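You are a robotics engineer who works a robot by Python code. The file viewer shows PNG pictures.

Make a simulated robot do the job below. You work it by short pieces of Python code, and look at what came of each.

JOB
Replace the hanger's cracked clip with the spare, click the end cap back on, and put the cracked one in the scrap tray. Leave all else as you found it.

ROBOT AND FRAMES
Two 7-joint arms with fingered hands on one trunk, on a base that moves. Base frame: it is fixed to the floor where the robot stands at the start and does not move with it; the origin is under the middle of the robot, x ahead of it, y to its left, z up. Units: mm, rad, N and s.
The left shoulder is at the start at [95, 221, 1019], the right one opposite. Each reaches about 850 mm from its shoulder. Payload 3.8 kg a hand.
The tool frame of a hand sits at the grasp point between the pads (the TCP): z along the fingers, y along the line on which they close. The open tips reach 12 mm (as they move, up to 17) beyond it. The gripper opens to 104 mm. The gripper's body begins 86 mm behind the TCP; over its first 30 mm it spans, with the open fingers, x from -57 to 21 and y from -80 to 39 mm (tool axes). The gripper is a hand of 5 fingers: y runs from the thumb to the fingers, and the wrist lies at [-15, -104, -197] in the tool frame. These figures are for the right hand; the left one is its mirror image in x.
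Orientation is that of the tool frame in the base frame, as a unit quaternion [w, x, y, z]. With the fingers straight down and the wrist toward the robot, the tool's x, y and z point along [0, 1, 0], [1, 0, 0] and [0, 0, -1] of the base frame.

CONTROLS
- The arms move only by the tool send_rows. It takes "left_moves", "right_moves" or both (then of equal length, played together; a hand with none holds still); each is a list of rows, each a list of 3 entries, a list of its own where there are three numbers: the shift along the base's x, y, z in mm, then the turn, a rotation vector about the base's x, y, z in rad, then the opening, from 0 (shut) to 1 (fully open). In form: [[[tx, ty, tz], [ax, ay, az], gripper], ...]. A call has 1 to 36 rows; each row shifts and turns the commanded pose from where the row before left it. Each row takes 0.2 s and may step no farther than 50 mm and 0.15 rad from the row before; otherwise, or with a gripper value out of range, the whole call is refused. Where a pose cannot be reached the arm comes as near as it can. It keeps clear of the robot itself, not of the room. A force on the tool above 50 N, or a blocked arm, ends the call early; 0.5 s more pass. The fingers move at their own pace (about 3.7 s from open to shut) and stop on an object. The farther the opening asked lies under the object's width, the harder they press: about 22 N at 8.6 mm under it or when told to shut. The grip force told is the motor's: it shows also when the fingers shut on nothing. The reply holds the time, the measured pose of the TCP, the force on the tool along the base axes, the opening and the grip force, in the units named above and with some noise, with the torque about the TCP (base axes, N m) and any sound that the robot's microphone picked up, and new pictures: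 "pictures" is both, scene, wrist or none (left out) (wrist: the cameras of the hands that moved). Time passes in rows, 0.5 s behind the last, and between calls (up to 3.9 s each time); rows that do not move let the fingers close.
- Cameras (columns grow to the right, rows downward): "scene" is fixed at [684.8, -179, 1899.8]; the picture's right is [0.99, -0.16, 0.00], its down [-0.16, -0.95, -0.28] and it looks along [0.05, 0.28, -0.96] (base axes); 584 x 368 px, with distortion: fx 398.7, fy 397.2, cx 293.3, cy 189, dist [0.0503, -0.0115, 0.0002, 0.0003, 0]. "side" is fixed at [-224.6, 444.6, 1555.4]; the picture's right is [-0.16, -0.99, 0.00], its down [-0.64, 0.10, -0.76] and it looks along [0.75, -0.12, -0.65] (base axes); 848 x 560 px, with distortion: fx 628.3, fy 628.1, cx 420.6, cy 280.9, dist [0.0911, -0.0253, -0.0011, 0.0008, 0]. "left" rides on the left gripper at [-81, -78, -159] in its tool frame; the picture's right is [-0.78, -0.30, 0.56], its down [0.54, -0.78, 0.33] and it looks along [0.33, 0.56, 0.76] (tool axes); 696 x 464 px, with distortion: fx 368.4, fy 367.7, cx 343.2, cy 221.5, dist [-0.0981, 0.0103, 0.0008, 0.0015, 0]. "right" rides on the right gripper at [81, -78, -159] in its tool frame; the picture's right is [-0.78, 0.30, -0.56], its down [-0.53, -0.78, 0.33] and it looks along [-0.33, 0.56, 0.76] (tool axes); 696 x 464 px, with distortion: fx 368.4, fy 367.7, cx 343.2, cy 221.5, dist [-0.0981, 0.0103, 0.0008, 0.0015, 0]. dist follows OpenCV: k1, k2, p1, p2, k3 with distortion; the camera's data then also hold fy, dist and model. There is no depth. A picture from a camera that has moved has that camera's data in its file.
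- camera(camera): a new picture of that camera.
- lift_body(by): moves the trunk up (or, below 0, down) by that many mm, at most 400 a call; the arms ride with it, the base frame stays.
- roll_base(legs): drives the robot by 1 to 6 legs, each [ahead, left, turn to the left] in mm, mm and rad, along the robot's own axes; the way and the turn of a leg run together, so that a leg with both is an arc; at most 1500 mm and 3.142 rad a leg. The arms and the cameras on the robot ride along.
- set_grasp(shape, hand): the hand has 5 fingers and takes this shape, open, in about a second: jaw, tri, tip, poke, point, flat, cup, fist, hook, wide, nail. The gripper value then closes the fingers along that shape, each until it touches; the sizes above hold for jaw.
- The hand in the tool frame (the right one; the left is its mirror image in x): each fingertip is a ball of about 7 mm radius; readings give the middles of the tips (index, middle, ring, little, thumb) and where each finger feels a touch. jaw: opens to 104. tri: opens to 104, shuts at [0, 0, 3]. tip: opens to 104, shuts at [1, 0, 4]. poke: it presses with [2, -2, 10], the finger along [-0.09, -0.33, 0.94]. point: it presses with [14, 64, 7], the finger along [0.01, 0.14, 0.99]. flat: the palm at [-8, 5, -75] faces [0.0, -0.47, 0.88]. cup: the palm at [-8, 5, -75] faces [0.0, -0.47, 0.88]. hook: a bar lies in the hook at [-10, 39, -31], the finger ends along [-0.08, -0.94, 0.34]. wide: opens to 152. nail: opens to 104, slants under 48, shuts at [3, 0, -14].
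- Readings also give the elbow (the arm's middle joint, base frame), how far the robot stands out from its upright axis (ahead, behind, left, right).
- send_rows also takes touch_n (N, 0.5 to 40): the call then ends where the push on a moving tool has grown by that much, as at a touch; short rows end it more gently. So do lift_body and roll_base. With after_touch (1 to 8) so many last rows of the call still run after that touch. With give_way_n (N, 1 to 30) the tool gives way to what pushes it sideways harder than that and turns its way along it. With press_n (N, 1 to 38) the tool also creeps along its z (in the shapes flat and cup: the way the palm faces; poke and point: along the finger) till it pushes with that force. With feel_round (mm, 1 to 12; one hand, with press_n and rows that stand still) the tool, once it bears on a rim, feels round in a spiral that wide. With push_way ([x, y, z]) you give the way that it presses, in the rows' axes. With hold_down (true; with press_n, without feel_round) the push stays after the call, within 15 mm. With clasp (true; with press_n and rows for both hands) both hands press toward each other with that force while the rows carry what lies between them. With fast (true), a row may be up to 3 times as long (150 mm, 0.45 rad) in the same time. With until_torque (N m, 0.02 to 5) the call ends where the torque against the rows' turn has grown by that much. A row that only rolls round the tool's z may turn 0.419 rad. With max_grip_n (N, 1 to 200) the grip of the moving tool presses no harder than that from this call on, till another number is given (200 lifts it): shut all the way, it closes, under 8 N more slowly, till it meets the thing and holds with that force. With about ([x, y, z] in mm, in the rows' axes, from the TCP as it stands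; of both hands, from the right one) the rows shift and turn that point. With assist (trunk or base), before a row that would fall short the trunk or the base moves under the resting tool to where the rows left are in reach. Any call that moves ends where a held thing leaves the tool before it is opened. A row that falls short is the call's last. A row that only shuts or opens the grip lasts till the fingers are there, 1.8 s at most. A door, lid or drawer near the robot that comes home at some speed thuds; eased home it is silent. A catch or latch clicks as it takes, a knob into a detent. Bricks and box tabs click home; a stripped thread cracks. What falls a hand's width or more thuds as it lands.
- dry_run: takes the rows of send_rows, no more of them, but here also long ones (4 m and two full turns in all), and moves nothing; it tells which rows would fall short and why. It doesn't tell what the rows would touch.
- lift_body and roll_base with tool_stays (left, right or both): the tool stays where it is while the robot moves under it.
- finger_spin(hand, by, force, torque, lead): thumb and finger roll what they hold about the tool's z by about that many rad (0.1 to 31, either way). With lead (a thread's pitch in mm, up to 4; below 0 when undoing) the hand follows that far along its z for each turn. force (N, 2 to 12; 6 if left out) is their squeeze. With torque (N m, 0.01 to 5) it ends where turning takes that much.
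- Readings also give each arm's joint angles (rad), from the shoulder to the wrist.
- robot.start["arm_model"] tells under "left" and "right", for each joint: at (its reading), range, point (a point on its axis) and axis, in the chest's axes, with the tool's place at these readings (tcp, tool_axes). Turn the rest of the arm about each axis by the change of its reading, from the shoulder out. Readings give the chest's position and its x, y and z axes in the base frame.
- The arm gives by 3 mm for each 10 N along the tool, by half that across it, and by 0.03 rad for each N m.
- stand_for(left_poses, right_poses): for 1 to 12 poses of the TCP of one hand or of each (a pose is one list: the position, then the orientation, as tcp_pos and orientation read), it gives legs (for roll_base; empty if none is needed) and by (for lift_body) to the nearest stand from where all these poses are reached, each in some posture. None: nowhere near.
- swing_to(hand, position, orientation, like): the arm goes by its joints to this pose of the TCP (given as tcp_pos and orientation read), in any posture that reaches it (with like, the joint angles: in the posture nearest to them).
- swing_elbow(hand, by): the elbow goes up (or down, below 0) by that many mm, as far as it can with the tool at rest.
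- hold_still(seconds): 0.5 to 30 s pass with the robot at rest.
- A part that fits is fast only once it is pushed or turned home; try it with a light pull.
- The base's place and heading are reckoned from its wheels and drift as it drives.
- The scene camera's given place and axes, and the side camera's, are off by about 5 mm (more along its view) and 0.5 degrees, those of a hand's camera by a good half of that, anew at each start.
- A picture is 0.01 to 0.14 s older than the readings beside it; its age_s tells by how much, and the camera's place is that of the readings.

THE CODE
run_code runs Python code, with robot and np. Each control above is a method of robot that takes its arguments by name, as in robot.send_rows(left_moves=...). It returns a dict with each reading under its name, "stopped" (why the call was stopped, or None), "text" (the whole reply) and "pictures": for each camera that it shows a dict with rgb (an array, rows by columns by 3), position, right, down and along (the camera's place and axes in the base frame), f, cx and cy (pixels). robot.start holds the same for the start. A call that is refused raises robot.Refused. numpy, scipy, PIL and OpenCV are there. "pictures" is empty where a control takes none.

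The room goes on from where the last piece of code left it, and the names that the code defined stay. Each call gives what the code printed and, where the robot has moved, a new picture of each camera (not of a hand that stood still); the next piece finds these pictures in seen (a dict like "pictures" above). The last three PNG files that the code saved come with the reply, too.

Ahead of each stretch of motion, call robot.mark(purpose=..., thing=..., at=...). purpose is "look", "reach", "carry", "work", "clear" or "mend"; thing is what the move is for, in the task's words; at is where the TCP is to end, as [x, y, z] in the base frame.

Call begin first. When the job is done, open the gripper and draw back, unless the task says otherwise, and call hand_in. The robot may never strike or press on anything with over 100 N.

Request:
begin()

```text
The code runs in /workdir/runs/start0.
time_s: 0.0
left_tcp_pos: [530.9, 269.7, 950.0]
left_orientation: [0.0, 0.707, 0.708, 0.0]
left_contact_force: [0.3, -0.1, 0.2]
left_wrist_torque: [0.02, -0.01, 0.03]
left_opening: 103.7
left_grasp_force: 0.0
left_shape: jaw
left_fingertips: [[-6.0, 57.4, 2.5], [11.3, 58.7, 4.3], [28.1, 60.2, -0.3], [43.5, 56.7, -19.2], [0.1, -59.0, 1.5]]
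left_joint angles: [1.232, 1.028, -0.401, 2.098, 1.082, -1.766, 0.667]
left_elbow: [237.6, 466.0, 944.8]
right_tcp_pos: [548.8, -232.6, 909.2]
right_orientation: [0.0, 0.707, 0.707, 0.0]
right_contact_force: [0.5, 0.2, 0.2]
right_wrist_torque: [-0.01, -0.01, 0.03]
right_opening: 103.6
right_grasp_force: 0.0
right_shape: jaw
right_fingertips: [[5.9, 57.9, 3.6], [-11.5, 58.6, 4.2], [-27.5, 59.5, -0.2], [-42.8, 56.8, -18.9], [0.1, -59.2, 1.5]]
right_joint angles: [1.354, 1.054, -0.702, 2.101, -2.098, 1.614, -2.344]
right_elbow: [248.3, -465.0, 961.2]
trunk travel left (down, up): [-114.0, 342.0]
robot x, y, heading: [-1.4, -2.0, -0.001]
stands out: [625.0, 364.0, 545.0, 544.0]
chest position: [58.3, 0.6, 1031.5]
chest axes: [[0.9539, 0.0, -0.3], [0.0, 1.0, 0.0], [0.3, 0.0, 0.9539]]
at 0 s; pictures: scene, right, left, side
```

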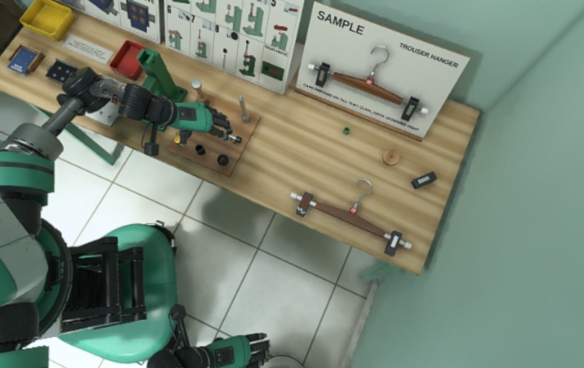

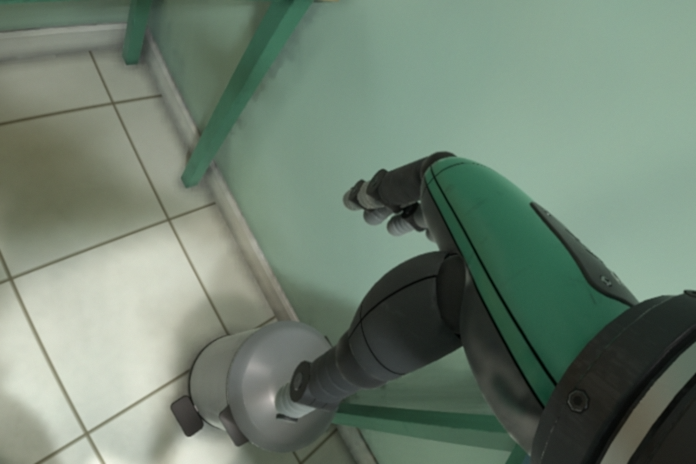

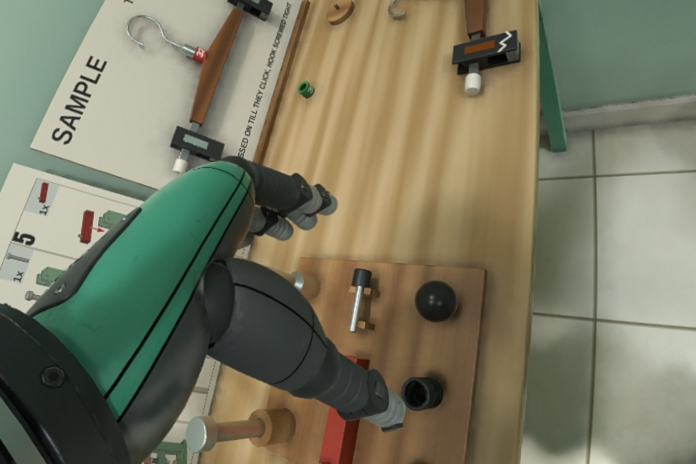

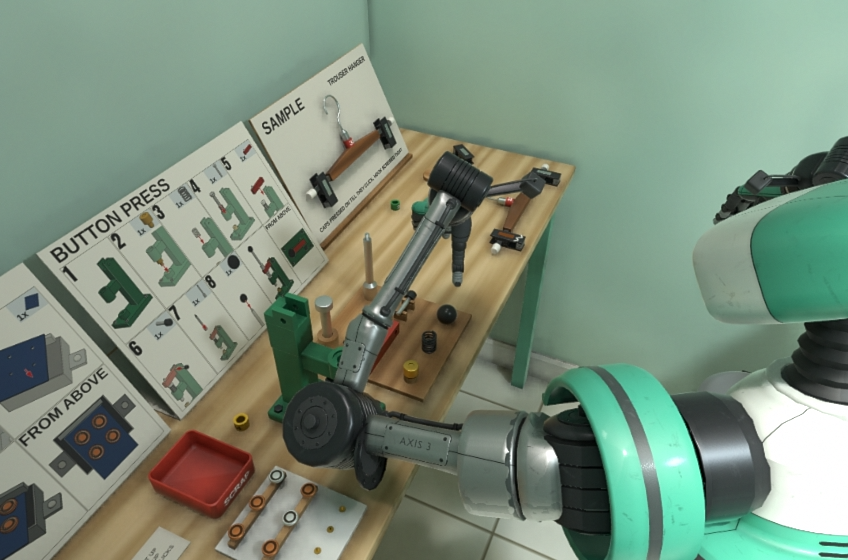

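```python
import cv2, os
from PIL import Image
S=robot.start
print(S.keys())
print(S['text'])
P=S['pictures']
for k,v in P.items():
    print(k,{a:(b if a!='rgb' else b.shape) for a,b in v.items()})
    Image.fromarray(v['rgb']).save(f'/workdir/runs/start0/s_{k}.png')
print(S['arm_model'])
def crop(img,x0,y0,x1,y1,s,name):
    im=Image.fromarray(img[y0:y1,x0:x1]).resize(((x1-x0)*s,(y1-y0)*s),Image.BICUBIC); im.save(name)
crop(P['scene']['rgb'],280,110,460,280,6,'c1.png')
crop(P['left']['rgb'],420,0,560,120,7,'c2.png')
crop(P['side']['rgb'],440,130,590,270,7,'c3.png')
```

```text
dict_keys(['stopped', 'text', 'time_s', 'left_tcp_pos', 'left_orientation', 'left_contact_force', 'left_wrist_torque', 'left_opening', 'left_grasp_force', 'left_shape', 'left_fingertips', 'left_joint angles', 'left_elbow', 'right_tcp_pos', 'right_orientation', 'right_contact_force', 'right_wrist_torque', 'right_opening', 'right_grasp_force', 'right_shape', 'right_fingertips', 'right_joint angles', 'right_elbow', 'trunk travel left (down, up)', 'robot x, y, heading', 'stands out', 'chest position', 'chest axes', 'pictures', 'arm_model'])
time_s: 0.0
left_tcp_pos: [530.9, 269.7, 950.0]
left_orientation: [0.0, 0.707, 0.708, 0.0]
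left_contact_force: [0.3, -0.1, 0.2]
left_wrist_torque: [0.02, -0.01, 0.03]
left_opening: 103.7
left_grasp_force: 0.0
left_shape: jaw
left_fingertips: [[-6.0, 57.4, 2.5], [11.3, 58.7, 4.3], [28.1, 60.2, -0.3], [43.5, 56.7, -19.2], [0.1, -59.0, 1.5]]
left_joint angles: [1.232, 1.028, -0.401, 2.098, 1.082, -1.766, 0.667]
left_elbow: [237.6, 466.0, 944.8]
right_tcp_pos: [548.8, -232.6, 909.2]
right_orientation: [0.0, 0.707, 0.707, 0.0]
right_contact_force: [0.5, 0.2, 0.2]
right_wrist_torque: [-0.01, -0.01, 0.03]
right_opening: 103.6
right_grasp_force: 0.0
right_shape: jaw
right_fingertips: [[5.9, 57.9, 3.6], [-11.5, 58.6, 4.2], [-27.5, 59.5, -0.2], [-42.8, 56.8, -18.9], [0.1, -59.2, 1.5]]
right_joint angles: [1.354, 1.054, -0.702, 2.101, -2.098, 1.614, -2.344]
right_elbow: [248.3, -465.0, 961.2]
trunk travel left (down, up): [-114.0, 342.0]
robot x, y, heading: [-1.4, -2.0, -0.001]
stands out: [625.0, 364.0, 545.0, 544.0]
chest position: [58.3, 0.6, 1031.5]
chest axes: [[0.9539, 0.0, -0.3], [0.0, 1.0, 0.0], [0.3, 0.0, 0.9539]]
scene {'position': array([ 684.8, -179. , 1899.8]), 'right': array([ 0.9864, -0.1644,  0.    ]), 'down': array([-0.1578, -0.9465, -0.2816]), 'along': array([ 0.0463,  0.2778, -0.9595]), 'f': 398.7, 'cx': 293.3, 'cy': 189.0, 'fy': 397.2, 'dist': array([ 0.0503, -0.0115,  0.0002,  0.0003,  0.    ]), 'model': 'radial', 'age_s': 0.05, 'rgb': (368, 584, 3)}
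right {'position': array([ 471.4, -154.1, 1068.5]), 'right': array([ 0.2964, -0.7762,  0.5564]), 'down': array([-0.7762, -0.5353, -0.3333]), 'along': array([ 0.5566, -0.333 , -0.7612]), 'f': 368.4, 'cx': 343.2, 'cy': 221.5, 'fy': 367.7, 'dist': array([-0.0981,  0.0103,  0.0008,  0.0015,  0.    ]), 'model': 'radial', 'age_s': 0.044, 'rgb': (464, 696, 3)}
left {'position': array([ 452.8,  190.3, 1108.3]), 'right': array([-0.295 , -0.7773, -0.5558]), 'down': array([-0.7773,  0.5334, -0.3335]), 'along': array([ 0.5557,  0.3337, -0.7615]), 'f': 368.4, 'cx': 343.2, 'cy': 221.5, 'fy': 367.7, 'dist': array([-0.0981,  0.0103,  0.0008,  0.0015,  0.    ]), 'model': 'radial', 'age_s': 0.049, 'rgb': (464, 696, 3)}
side {'position': array([-224.6,  444.6, 1555.4]), 'right': array([-0.1602, -0.9871,  0.    ]), 'down': array([-0.6368,  0.1034, -0.7641]), 'along': array([ 0.7542, -0.1224, -0.6451]), 'f': 628.3, 'cx': 420.6, 'cy': 280.9, 'fy': 628.1, 'dist': array([ 0.0911, -0.0253, -0.0011,  0.0008,  0.    ]), 'model': 'radial', 'age_s': 0.038, 'rgb': (560, 848, 3)}
{'left': {'at': [1.2315, 1.02835, -0.40108, 2.09823, 1.08123, -1.7654, 0.66602], 'range': [[-1.15192, 2.96706], [-0.40143, 2.56563], [-2.56563, 2.56563], [0.03491, 2.51327], [-2.86234, 2.86234], [-2.00713, 2.00713], [-3.00197, 3.00197]], 'point': [[39.6, 152.1, 0.2], [39.6, 221.1, 0.2], [82.3, 296.1, -14.9], [200.2, 465.2, -27.6], [252.5, 420.6, 57.1], [317.6, 285.6, 222.2], [362.4, 285.6, 190.2]], 'axis': [[0.0, -1.0, 0.0], [0.3325, 0.0, 0.9431], [-0.4869, -0.8564, 0.1717], [0.6138, -0.4753, -0.6304], [-0.292, 0.6052, -0.7406], [-0.3588, -0.7871, -0.5018], [-0.8134, -0.0001, 0.5817]], 'slides': [False, False, False, False, False, False, False], 'tcp': [476.4, 270.6, 65.3], 'tool_axes': [[-0.0008, 1.0, -0.001], [0.9541, 0.0011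, 0.2995], [0.2995, -0.0007, -0.9541]]}, 'right': {'at': [1.3535, 1.05348, -0.70232, 2.10085, -2.09719, 1.61391, -2.3438], 'range': [[-1.15192, 2.96706], [-0.40143, 2.56563], [-2.56563, 2.56563], [0.03491, 2.51327], [-2.86234, 2.86234], [-2.00713, 2.00713], [-3.00197, 3.00197]], 'point': [[39.6, -152.1, 0.2], [39.6, -221.1, 0.2], [81.9, -297.3, -9.2], [201.7, -465.5, -12.4], [263.6, -407.8, 56.4], [346.2, -248.4, 188.6], [391.0, -248.4, 156.6]], 'axis': [[0.0, -1.0, 0.0], [-0.2152, 0.0, -0.9766], [0.4829, -0.8692, -0.1064], [-0.5089, -0.3775, 0.7737], [0.3707, 0.7151, 0.5927], [-0.4161, 0.6984, -0.5824], [0.8136, 0.0, -0.5814]], 'slides': [False, False, False, False, False, False, False], 'tcp': [505.0, -233.4, 31.7], 'tool_axes': [[0.0001, 1.0, 0.0], [0.954, -0.0001, 0.2999], [0.2999, 0.0, -0.954]]}}
at 0 s; pictures: c1.png, c2.png, c3.png
```

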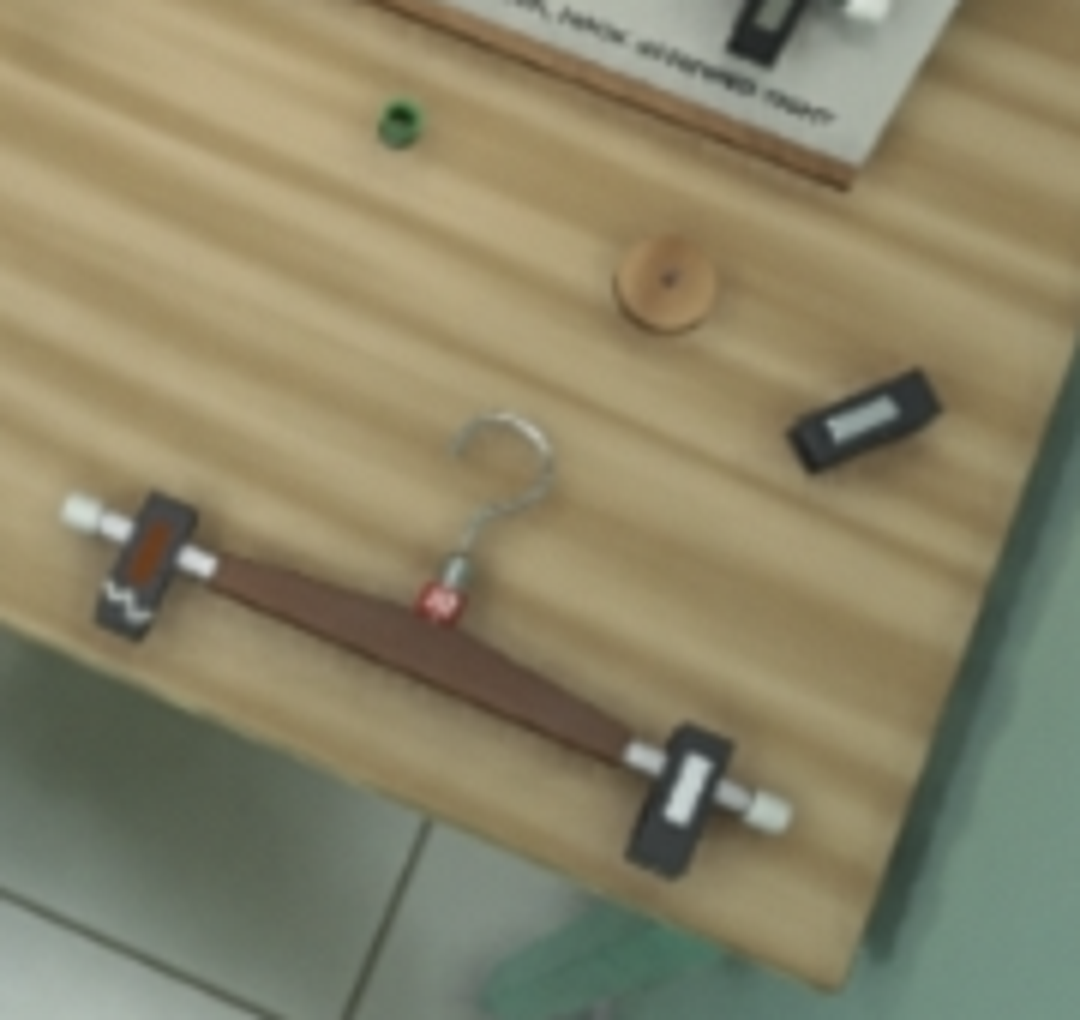

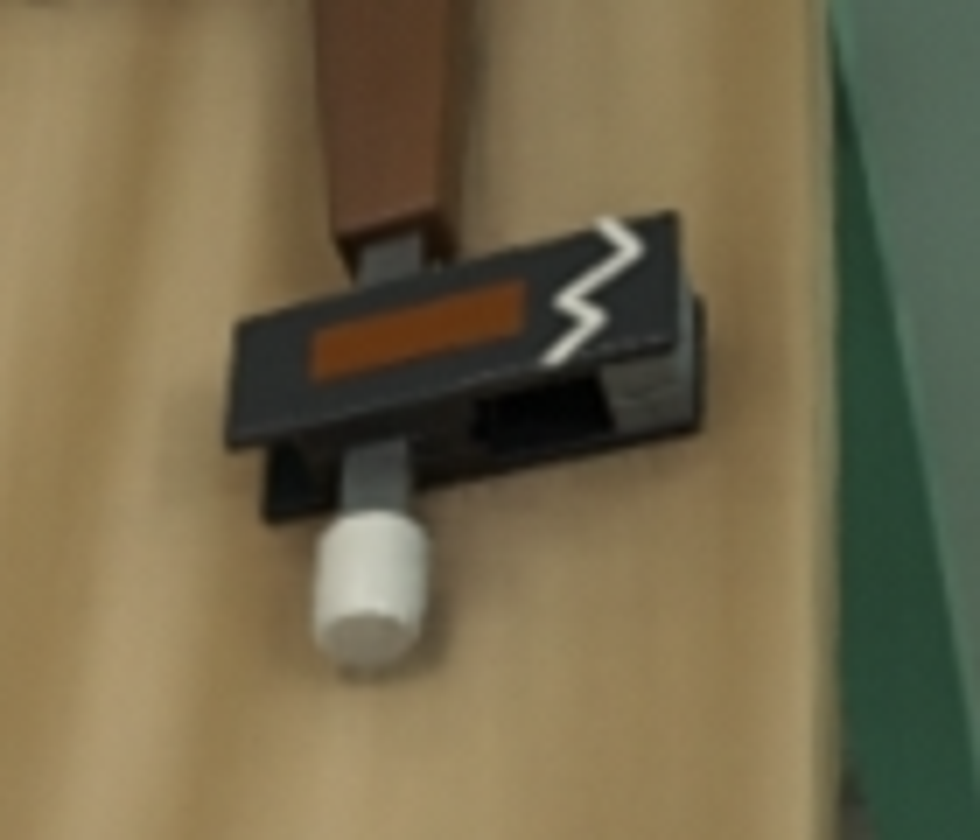

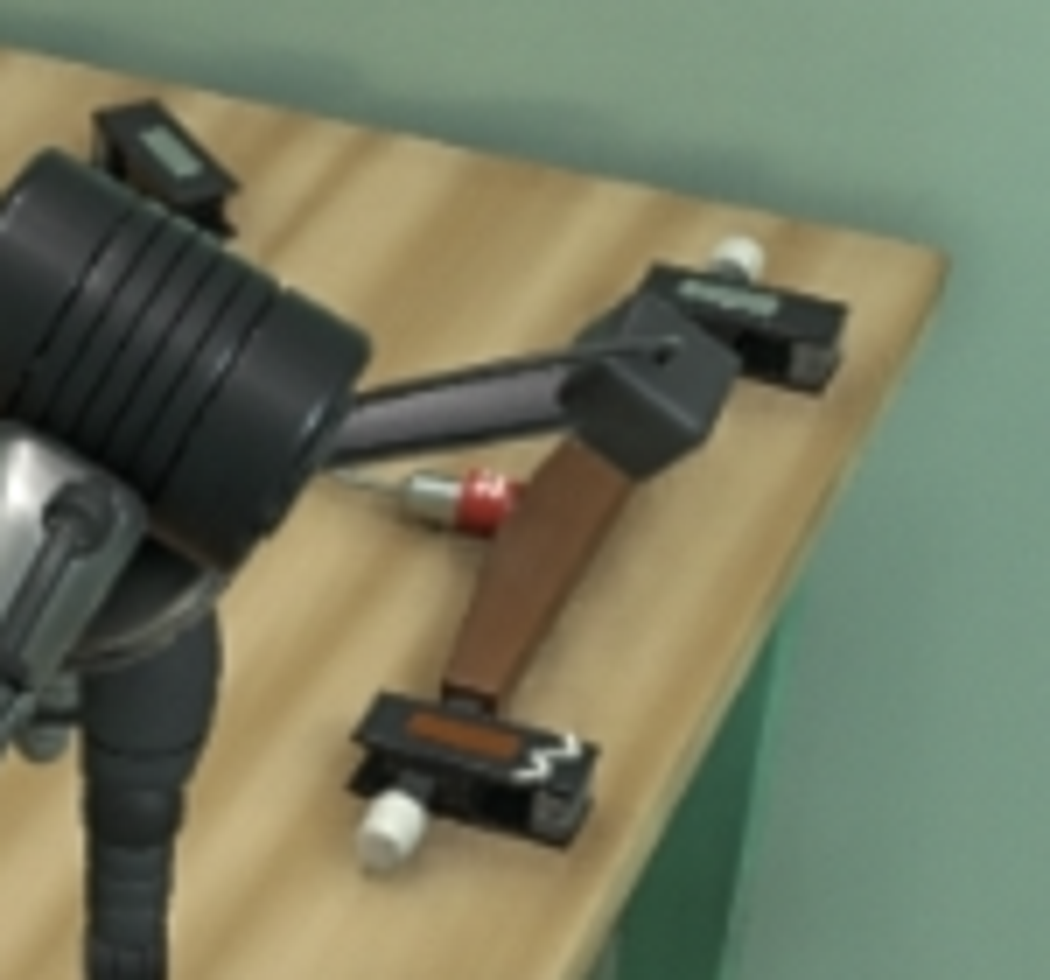

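```python
crop(P['left']['rgb'],100,0,420,240,4,'c1.png')
crop(P['side']['rgb'],240,30,480,270,5,'c2.png')
crop(P['scene']['rgb'],0,0,584,368,3,'c3.png')
```

```text
at 0 s; pictures: c1.png, c2.png, c3.png
```

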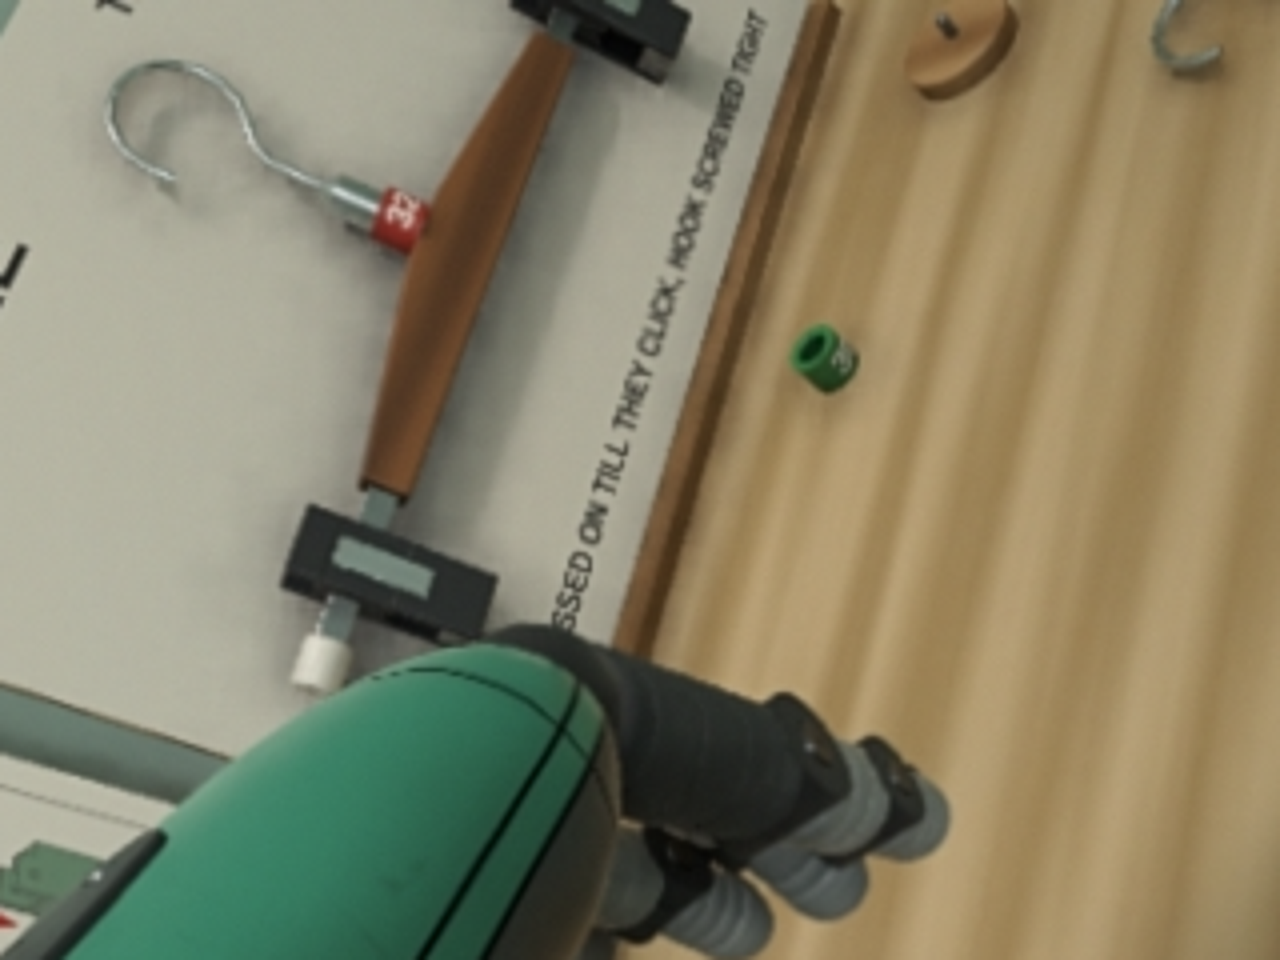

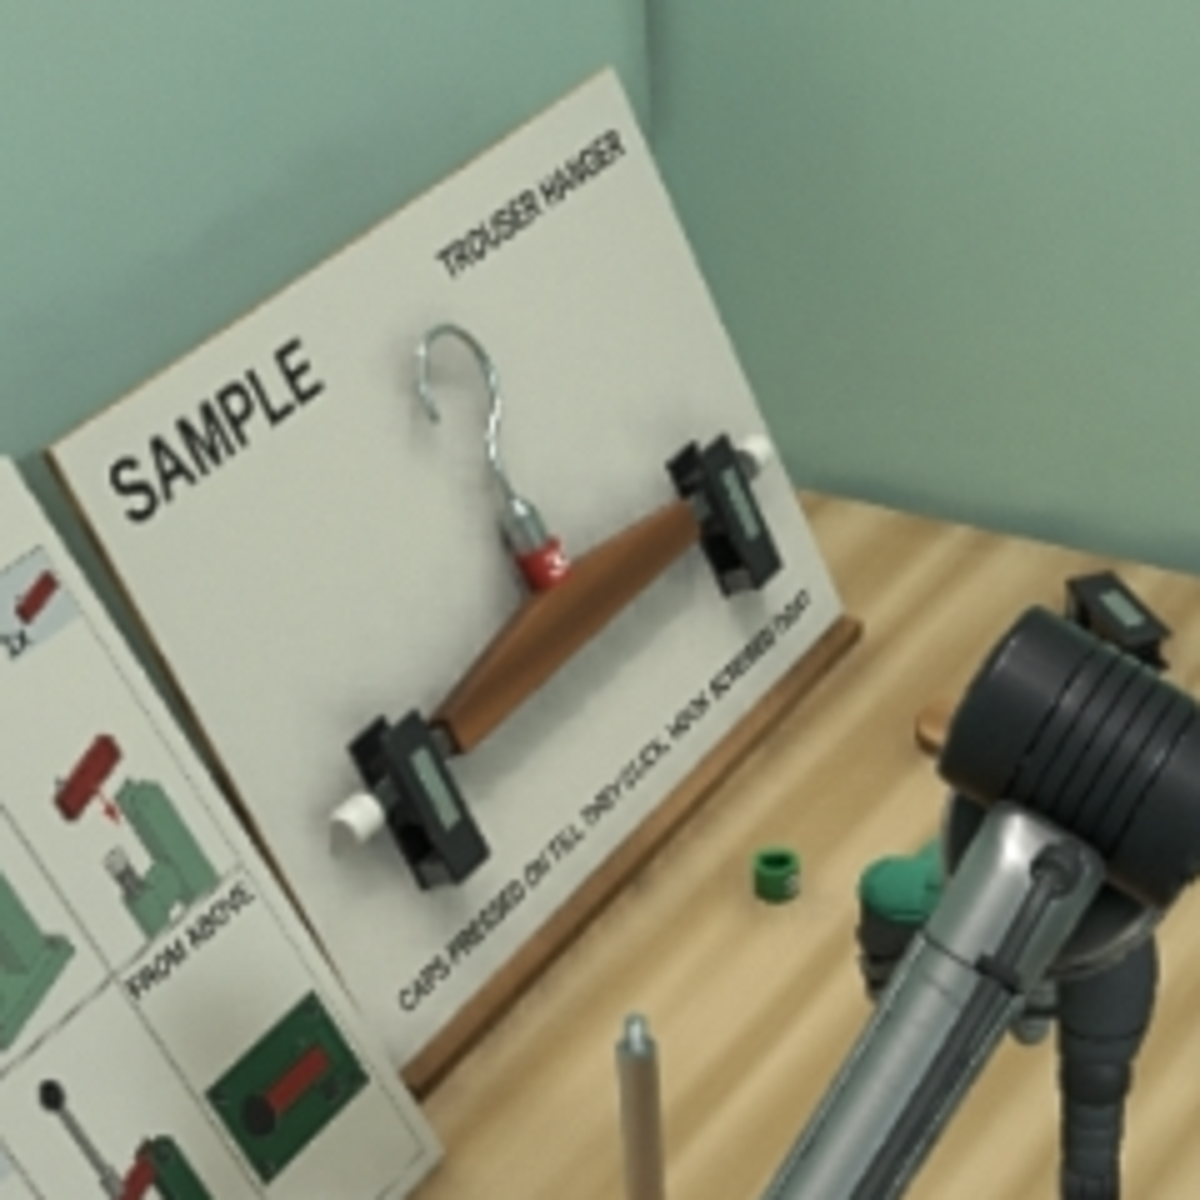

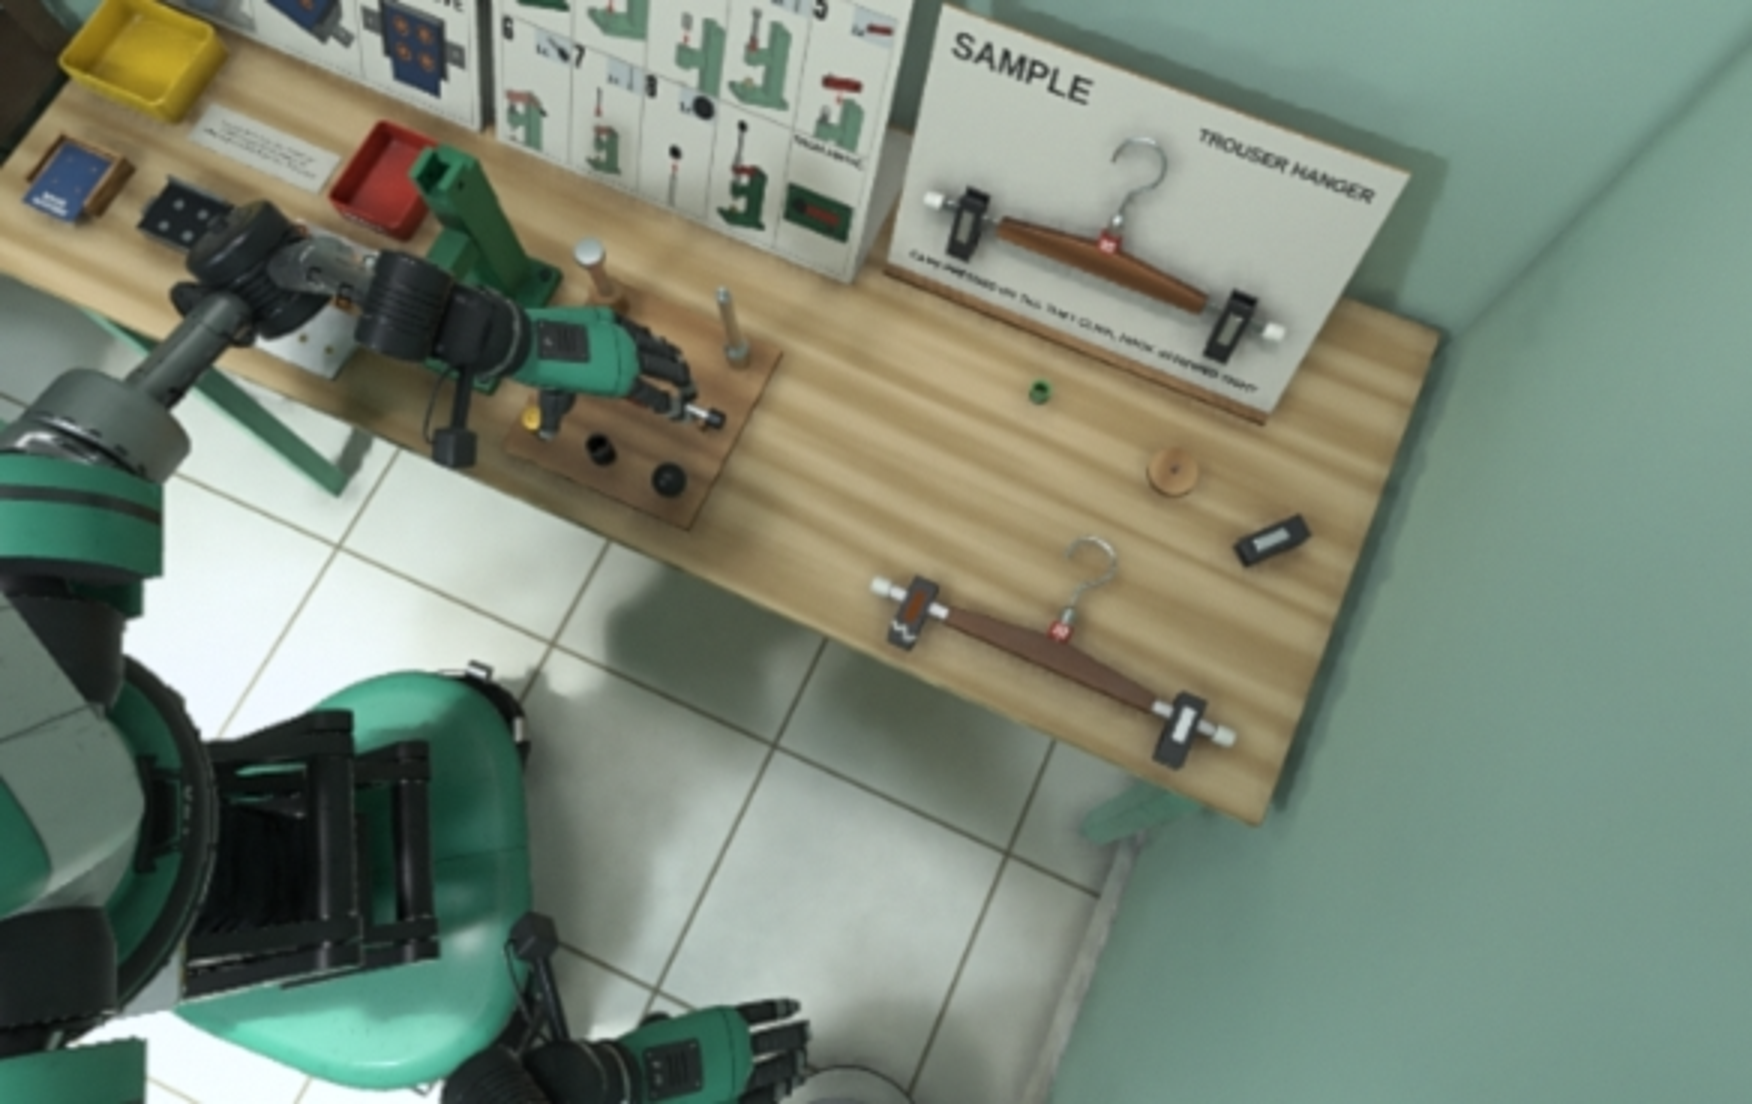

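```python
from scipy.spatial.transform import Rotation as Rot
np.set_printoptions(precision=3,suppress=True,linewidth=160)
def Kof(c): return np.array([[c['f'],0,c['cx']],[0,c.get('fy',c['f']),c['cy']],[0,0,1.]])
def Rc(c): return np.array([c['right'],c['down'],c['along']],float)
def ray(c,u,v):
    p=cv2.undistortPointsIter(np.array([[[u,v]]],float),Kof(c),np.array(c['dist'],float),None,None,(3,100,1e-9))[0,0]
    d=Rc(c).T@np.array([p[0],p[1],1.]); return np.array(c['position'],float),d/np.linalg.norm(d)
def onz(c,u,v,z):
    o,d=ray(c,u,v); return o+d*(z-o[2])/d[2]
def proj(c,X):
    X=np.atleast_2d(np.array(X,float)); Y=(X-c['position'])@Rc(c).T
    return cv2.projectPoints(Y,np.zeros(3),np.zeros(3),Kof(c),np.array(c['dist'],float))[0][:,0,:]
def tri(*obs):
    A=np.zeros((3,3));b=np.zeros(3);rs=[]
    for c,u,v in obs:
        o,d=ray(c,u,v);M=np.eye(3)-np.outer(d,d);A+=M;b+=M@o;rs.append((o,M))
    X=np.linalg.solve(A,b)
    return X,[round(float(np.linalg.norm(M@(X-o))),1) for o,M in rs]
def uc(x,y,x0,y0,s): return (x0+(x+.5)/s-.5,y0+(y+.5)/s-.5)
sc,sd,lf,rt=P['scene'],P['side'],P['left'],P['right']
a=lambda x,y:(sc,*uc(x,y,280,110,6))
b=lambda x,y:(lf,*uc(x,y,420,0,7))
c=lambda x,y:(sd,*uc(x,y,440,130,7))
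print('cap',tri(a(82,513),b(370,585),c(391,828)))
print('orange',tri(a(151,553),b(418,330),c(463,735)))
print('clip top corners')
print(tri(a(153,492),b(225,445),c(352,738)))
print(tri(a(198,508),b(238,325),c(384,694)))
print(tri(a(142,638),b(677,212),c(598,745)))
print(tri(a(96,620),b(672,348),c(572,790)))
print('table corner',tri(a(838,992),c(948,252)))
print('far cap',tri(a(768,812),c(738,260)))
print('spare',tri(a(863,420),c(170,153)))
print('red',tri(a(441,603),c(487,500)))
print('green',tri(a(400,122),(lf,*uc(825,358,100,0,4)),(sd,*uc(776,875,240,30,5))))
print('disc pin',tri(a(670,278),(lf,*uc(943,20,100,0,4))))
```

```text
cap (array([738.569, 130.945, 791.899]), [7.8, 1.5, 6.9])
orange (array([767.136, 103.017, 801.094]), [7.3, 1.1, 6.7])
clip top corners
(array([773.731, 134.131, 798.943]), [8.2, 1.7, 6.8])
(array([792.812, 120.939, 800.282]), [6.7, 1.4, 5.6])
(array([756.738,  64.548, 799.573]), [8.8, 1.6, 8.0])
(array([737.121,  77.854, 798.281]), [9.6, 2.7, 8.5])
table corner (array([1042.893, -146.476,  779.382]), [8.5, 8.5])
far cap (array([1027.049,  -63.692,  793.659]), [7.3, 7.3])
spare (array([1116.095,  113.028,  801.213]), [8.1, 8.1])
red (array([899.434,  58.176, 792.614]), [7.2, 7.2])
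green (array([930.636, 308.99 , 788.726]), [7.7, 1.4, 6.6])
disc pin (array([1040.745,  199.122,  797.371]), [5.6, 5.6])
at 0 s; pictures: none, as the robot has not moved
```

```python
s3=lambda x,y:(sc,*uc(x,y,0,0,3))
ZT=778
for n,p in dict(corner=(1260,825),back=(1443,333),e1=(840,630),e2=(420,455),e3=(0,272),tray1=(380,120),tray2=(328,198),tray3=(405,240),board1=(690,528),board2=(783,352),samp1=(1263,425),samp2=(885,275)).items():
    print(n,onz(*s3(*p),ZT))
print('skirt',[onz(*s3(*p),0) for p in [(1100,895),(1018,1100)]])
print('skirt r',[onz(rt,*p,0) for p in [(143,60),(215,203),(275,318),(355,460)]])
print('back skirt r',[onz(rt,*p,0) for p in [(0,62),(120,48)]])
print('leg foot r',onz(rt,190,186,0),'side',onz(sd,519,386,0),onz(lf,558,152,0),onz(*s3(1090,835),0))
print('bin r',onz(rt,185,415,20),onz(rt,215,375,0))
print('bin top',tri((rt,285,385),(sc,283,385)))
print('base',[onz(*s3(*p),z) for z in (250,350) for p in [(530,850),(510,720),(420,672),(380,1088)]])
print('link',[onz(*s3(*p),z) for z in (450,600) for p in [(432,745),(438,955),(350,712)]])
print('press top',tri(s3(440,172),(sd,287,305)))
print('tall pin',tri(s3(723,293),(sd,367,236)))
print('ram',tri(s3(590,252),(sd,323,301),(lf,197,433)))
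print('tray',tri(s3(382,122),(sd,190,431)),tri(s3(330,198),(sd,150,477)),tri(s3(398,228),(sd,212,503)))
crop(P['right']['rgb'],0,0,696,464,2,'c1.png')
crop(P['side']['rgb'],0,0,848,560,2,'c2.png')
```

```text
corner [1039.936 -153.202  778.   ]
back [1348.167  299.601  778.   ]
e1 [689.829  90.679 778.   ]
e2 [304.56  337.831 778.   ]
e3 [-101.416  608.437  778.   ]
tray1 [287.747 735.026 778.   ]
tray2 [228.451 646.709 778.   ]
tray3 [304.675 583.94  778.   ]
board1 [560.044 217.44  778.   ]
board2 [677.705 392.053 778.   ]
samp1 [1143.261  231.176  778.   ]
samp2 [796.098 462.639 778.   ]
skirt [array([1020.094, -198.144,    0.   ]), array([ 839.784, -457.858,    0.   ])]
skirt r [array([1332.69 ,  263.002,    0.   ]), array([1029.948, -190.115,    0.   ]), array([ 802.274, -523.351,    0.   ]), array([ 516.91 , -949.004,    0.   ])]
back skirt r [array([1034.929,  524.634,    0.   ]), array([1318.57 ,  339.591,    0.   ])]
leg foot r [1033.442  -99.489    0.   ] side [1030.163  -76.983    0.   ] [1022.138  -68.515    0.   ] [1024.488 -108.398    0.   ]
bin r [ 466.217 -397.64    20.   ] [ 583.793 -429.217    0.   ]
bin top (array([ 591.029, -436.417,  408.985]), [21.9, 21.9])
base [array([237.204, -12.932, 250.   ]), array([223.943, 166.533, 250.   ]), array([106.696, 254.819, 250.   ]), array([  31.218, -271.83 ,  250.   ]), array([264.334, -22.998, 350.   ]), array([251.877, 145.589, 350.   ]), array([141.737, 228.523, 350.   ]), array([  70.834, -266.204,  350.   ])]
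link [array([185.98 , 110.004, 450.   ]), array([ 179.89 , -131.965,  450.   ]), array([ 91.79 , 166.722, 450.   ]), array([237.589,  80.103, 600.   ]), array([ 232.129, -136.831,  600.   ]), array([153.144, 130.952, 600.   ])]
press top (array([411.186, 513.746, 987.369]), [8.4, 8.4])
tall pin (array([635.697, 390.86 , 926.03 ]), [6.5, 6.5])
ram (array([514.587, 472.167, 897.356]), [7.7, 7.1, 2.0])
tray (array([322.918, 657.865, 871.666]), [1.5, 1.5]) (array([257.581, 661.511, 836.66 ]), [48.9, 48.9]) (array([288.867, 641.407, 741.433]), [14.7, 14.7])
at 0 s; pictures: c1.png, c2.png
```

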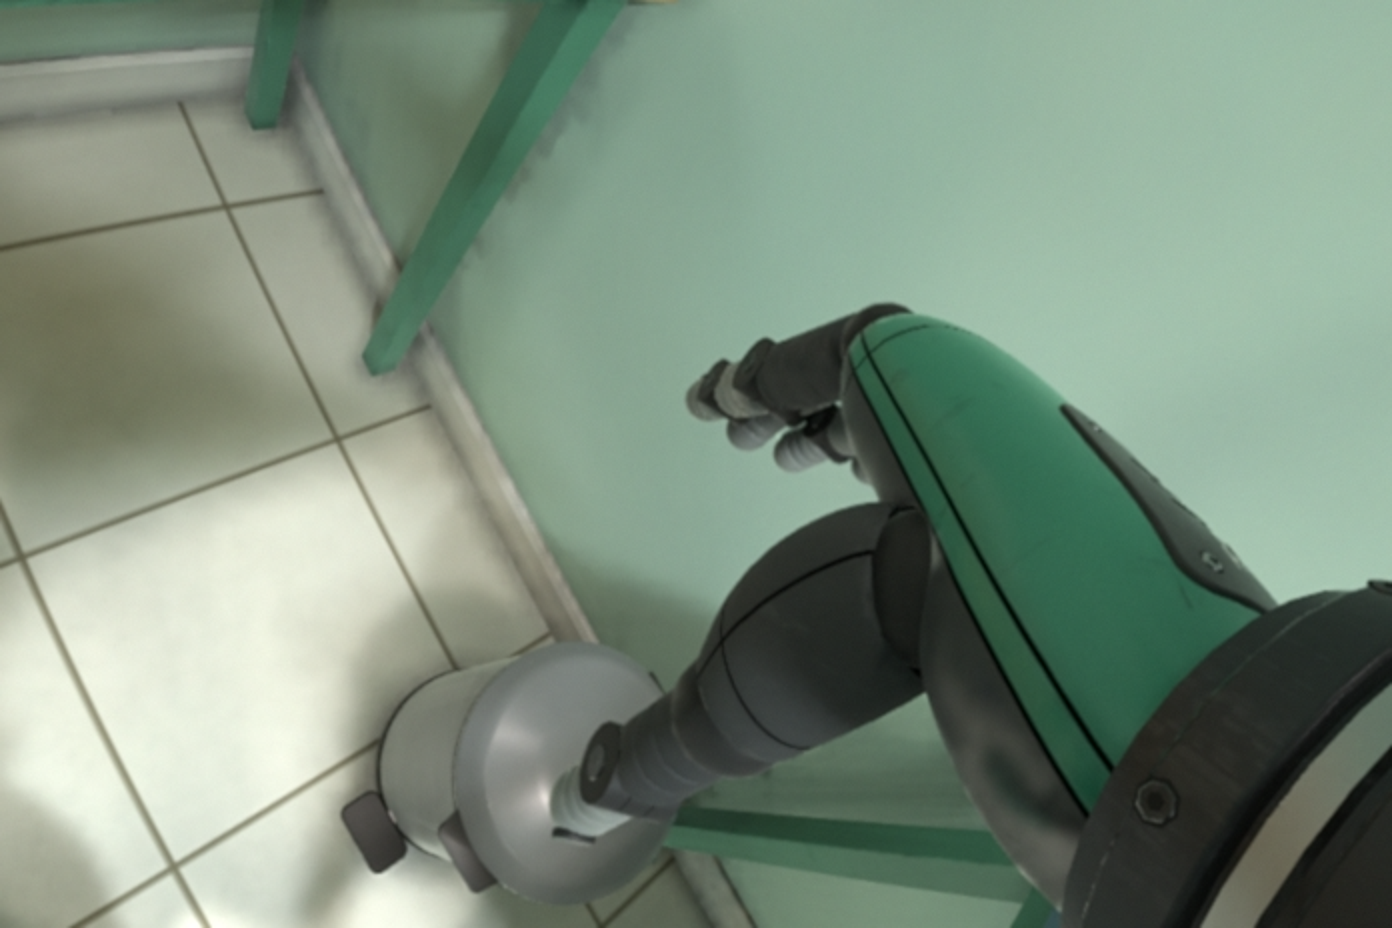

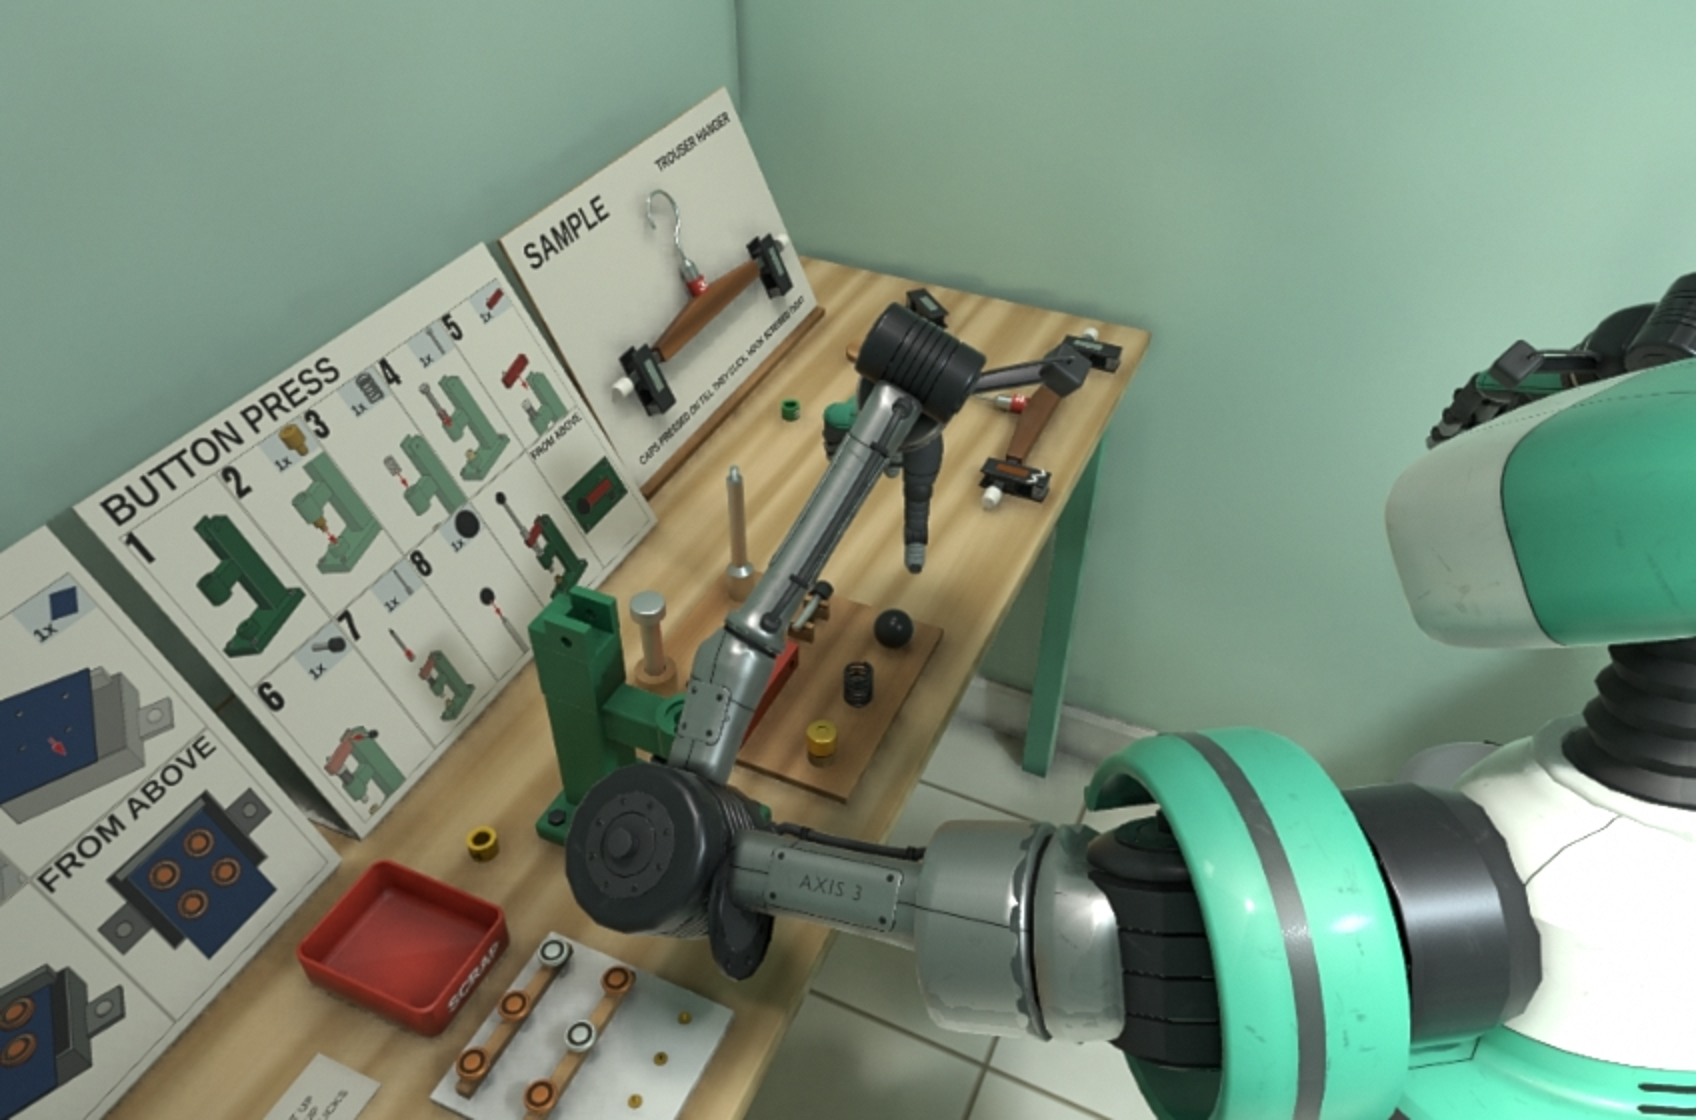

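```python
from scipy.optimize import least_squares
AM=S['arm_model']
TH=np.radians(-33.7); O=np.array([1041.,-150,0]); U=np.array([np.cos(TH),np.sin(TH),0]); V=np.array([-np.sin(TH),np.cos(TH),0]); Z=np.array([0,0,1.])
def uv(X): X=np.array(X,float)-O; return np.array([X@U,X@V,X@Z]).T
def xy(u,v,z): return O+u*U+v*V+z*Z
def Rdown(yaw_deg,tilt_y=0,tilt_x=0):
    t=np.radians(yaw_deg); y=np.array([np.cos(t),np.sin(t),0]); z=-Z; x=np.cross(y,z)
    return np.array([x,y,z]).T@Rot.from_euler('y',tilt_y,degrees=True).as_matrix()@Rot.from_euler('x',tilt_x,degrees=True).as_matrix()
def q2R(q): return Rot.from_quat([q[1],q[2],q[3],q[0]]).as_matrix()
def R2q(R): q=Rot.from_matrix(R).as_quat(); return [q[3],q[0],q[1],q[2]]
def fk(h,q):
    m=AM[h]; R=np.eye(3); t=np.zeros(3); pts=[]; axs=[]
    for i in range(7):
        p=np.array(m['point'][i]); ax=np.array(m['axis'][i]); ax=ax/np.linalg.norm(ax)
        pts.append(R@p+t); axs.append(R@ax)
        Ri=Rot.from_rotvec(ax*(q[i]-m['at'][i])).as_matrix()
        t=t+R@(p-Ri@p); R=R@Ri
    return R@np.array(m['tcp'])+t, R@np.array(m['tool_axes']).T, np.array(pts), np.array(axs)
def chest(r): return np.array(r['chest position']),np.array(r['chest axes']).T
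cp,cR=chest(S)
for h in('left','right'):
    p,R,pts,_=fk(h,S[h+'_joint angles']); print(cR@p+cp,S[h+'_tcp_pos']); print(pts@cR.T+cp)
r=robot.dry_run(right_moves=[[[-130,230,0],[0,0,0.6],0.6]]); print(r)
LP=[[739,131,793]+R2q(Rdown(-124)),[765,100,795]+R2q(Rdown(-124)),[1116,113,795]+R2q(Rdown(16))]
RP=[[853,55,793]+R2q(Rdown(56))]
print(robot.stand_for(left_poses=LP,right_poses=RP))
print([uv(onz(rt,x/2,y/2,0)) for x,y in [(378,770),(395,715),(440,668),(410,835),(345,812),(378,872)]])
for z in (250,300,350): print([uv(onz(rt,x/2,y/2,z)) for x,y in [(455,780),(570,643),(685,770),(570,902)]],uv(onz(*s3(855,1066),z)))
```

```text
[532.238 271.046 951.004] [530.9, 269.7, 950.0]
[[  96.134  152.7   1019.811]
 [  96.134  221.7   1019.811]
 [ 132.371  296.684  992.599]
 [ 241.096  465.745  945.135]
 [ 316.361  421.161 1010.29 ]
 [ 427.917  286.199 1148.345]
 [ 461.03   286.169 1104.365]]
[ 549.685 -233.16   910.646] [548.8, -232.6, 909.2]
[[  96.134 -151.5   1019.811]
 [  96.134 -220.5   1019.811]
 [ 133.641 -296.723  998.193]
 [ 246.899 -464.987  959.309]
 [ 326.569 -407.311 1006.424]
 [ 445.    -247.942 1107.823]
 [ 478.194 -247.997 1063.903]]
{'stopped': None, 'text': 'every row is in reach\nright fingertips at the last pose, as now bent (base frame): [[463.0, 34.0, 907.0], [473.0, 21.0, 906.0], [483.0, 7.0, 910.0], [490.0, -7.0, 929.0], [370.0, -37.0, 908.0]]', 'every row is in reach': '', 'right fingertips at the last pose, as now bent (base frame)': [[463.0, 34.0, 907.0], [473.0, 21.0, 906.0], [483.0, 7.0, 910.0], [490.0, -7.0, 929.0], [370.0, -37.0, 908.0]], 'pictures': {}}
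{'stopped': None, 'text': 'legs: [[450.0, 0.0, 0.0]]\nby: 0.0', 'legs': [[450.0, 0.0, 0.0]], 'by': 0.0, 'pictures': {}}
[array([-294.956, -470.075,    0.   ]), array([-243.25 , -420.586,    0.   ]), array([-160.55, -397.67,    0.  ]), array([-299.78 , -564.223,    0.   ]), array([-353.338, -491.912,    0.   ]), array([-354.455, -578.768,    0.   ])]
[array([-275.825, -487.781,  250.   ]), array([ -85.723, -434.096,  250.   ]), array([ -34.085, -645.651,  250.   ]), array([-235.505, -670.261,  250.   ])] [-237.369 -397.463  250.   ]
[array([-287.785, -477.498,  300.   ]), array([-109.295, -427.093,  300.   ]), array([ -60.812, -625.724,  300.   ]), array([-249.928, -648.831,  300.   ])] [-238.668 -392.138  300.   ]
[array([-299.744, -467.216,  350.   ]), array([-132.868, -420.089,  350.   ]), array([ -87.539, -605.798,  350.   ]), array([-264.351, -627.401,  350.   ])] [-239.968 -386.813  350.   ]
at 0 s; pictures: scene, side
```

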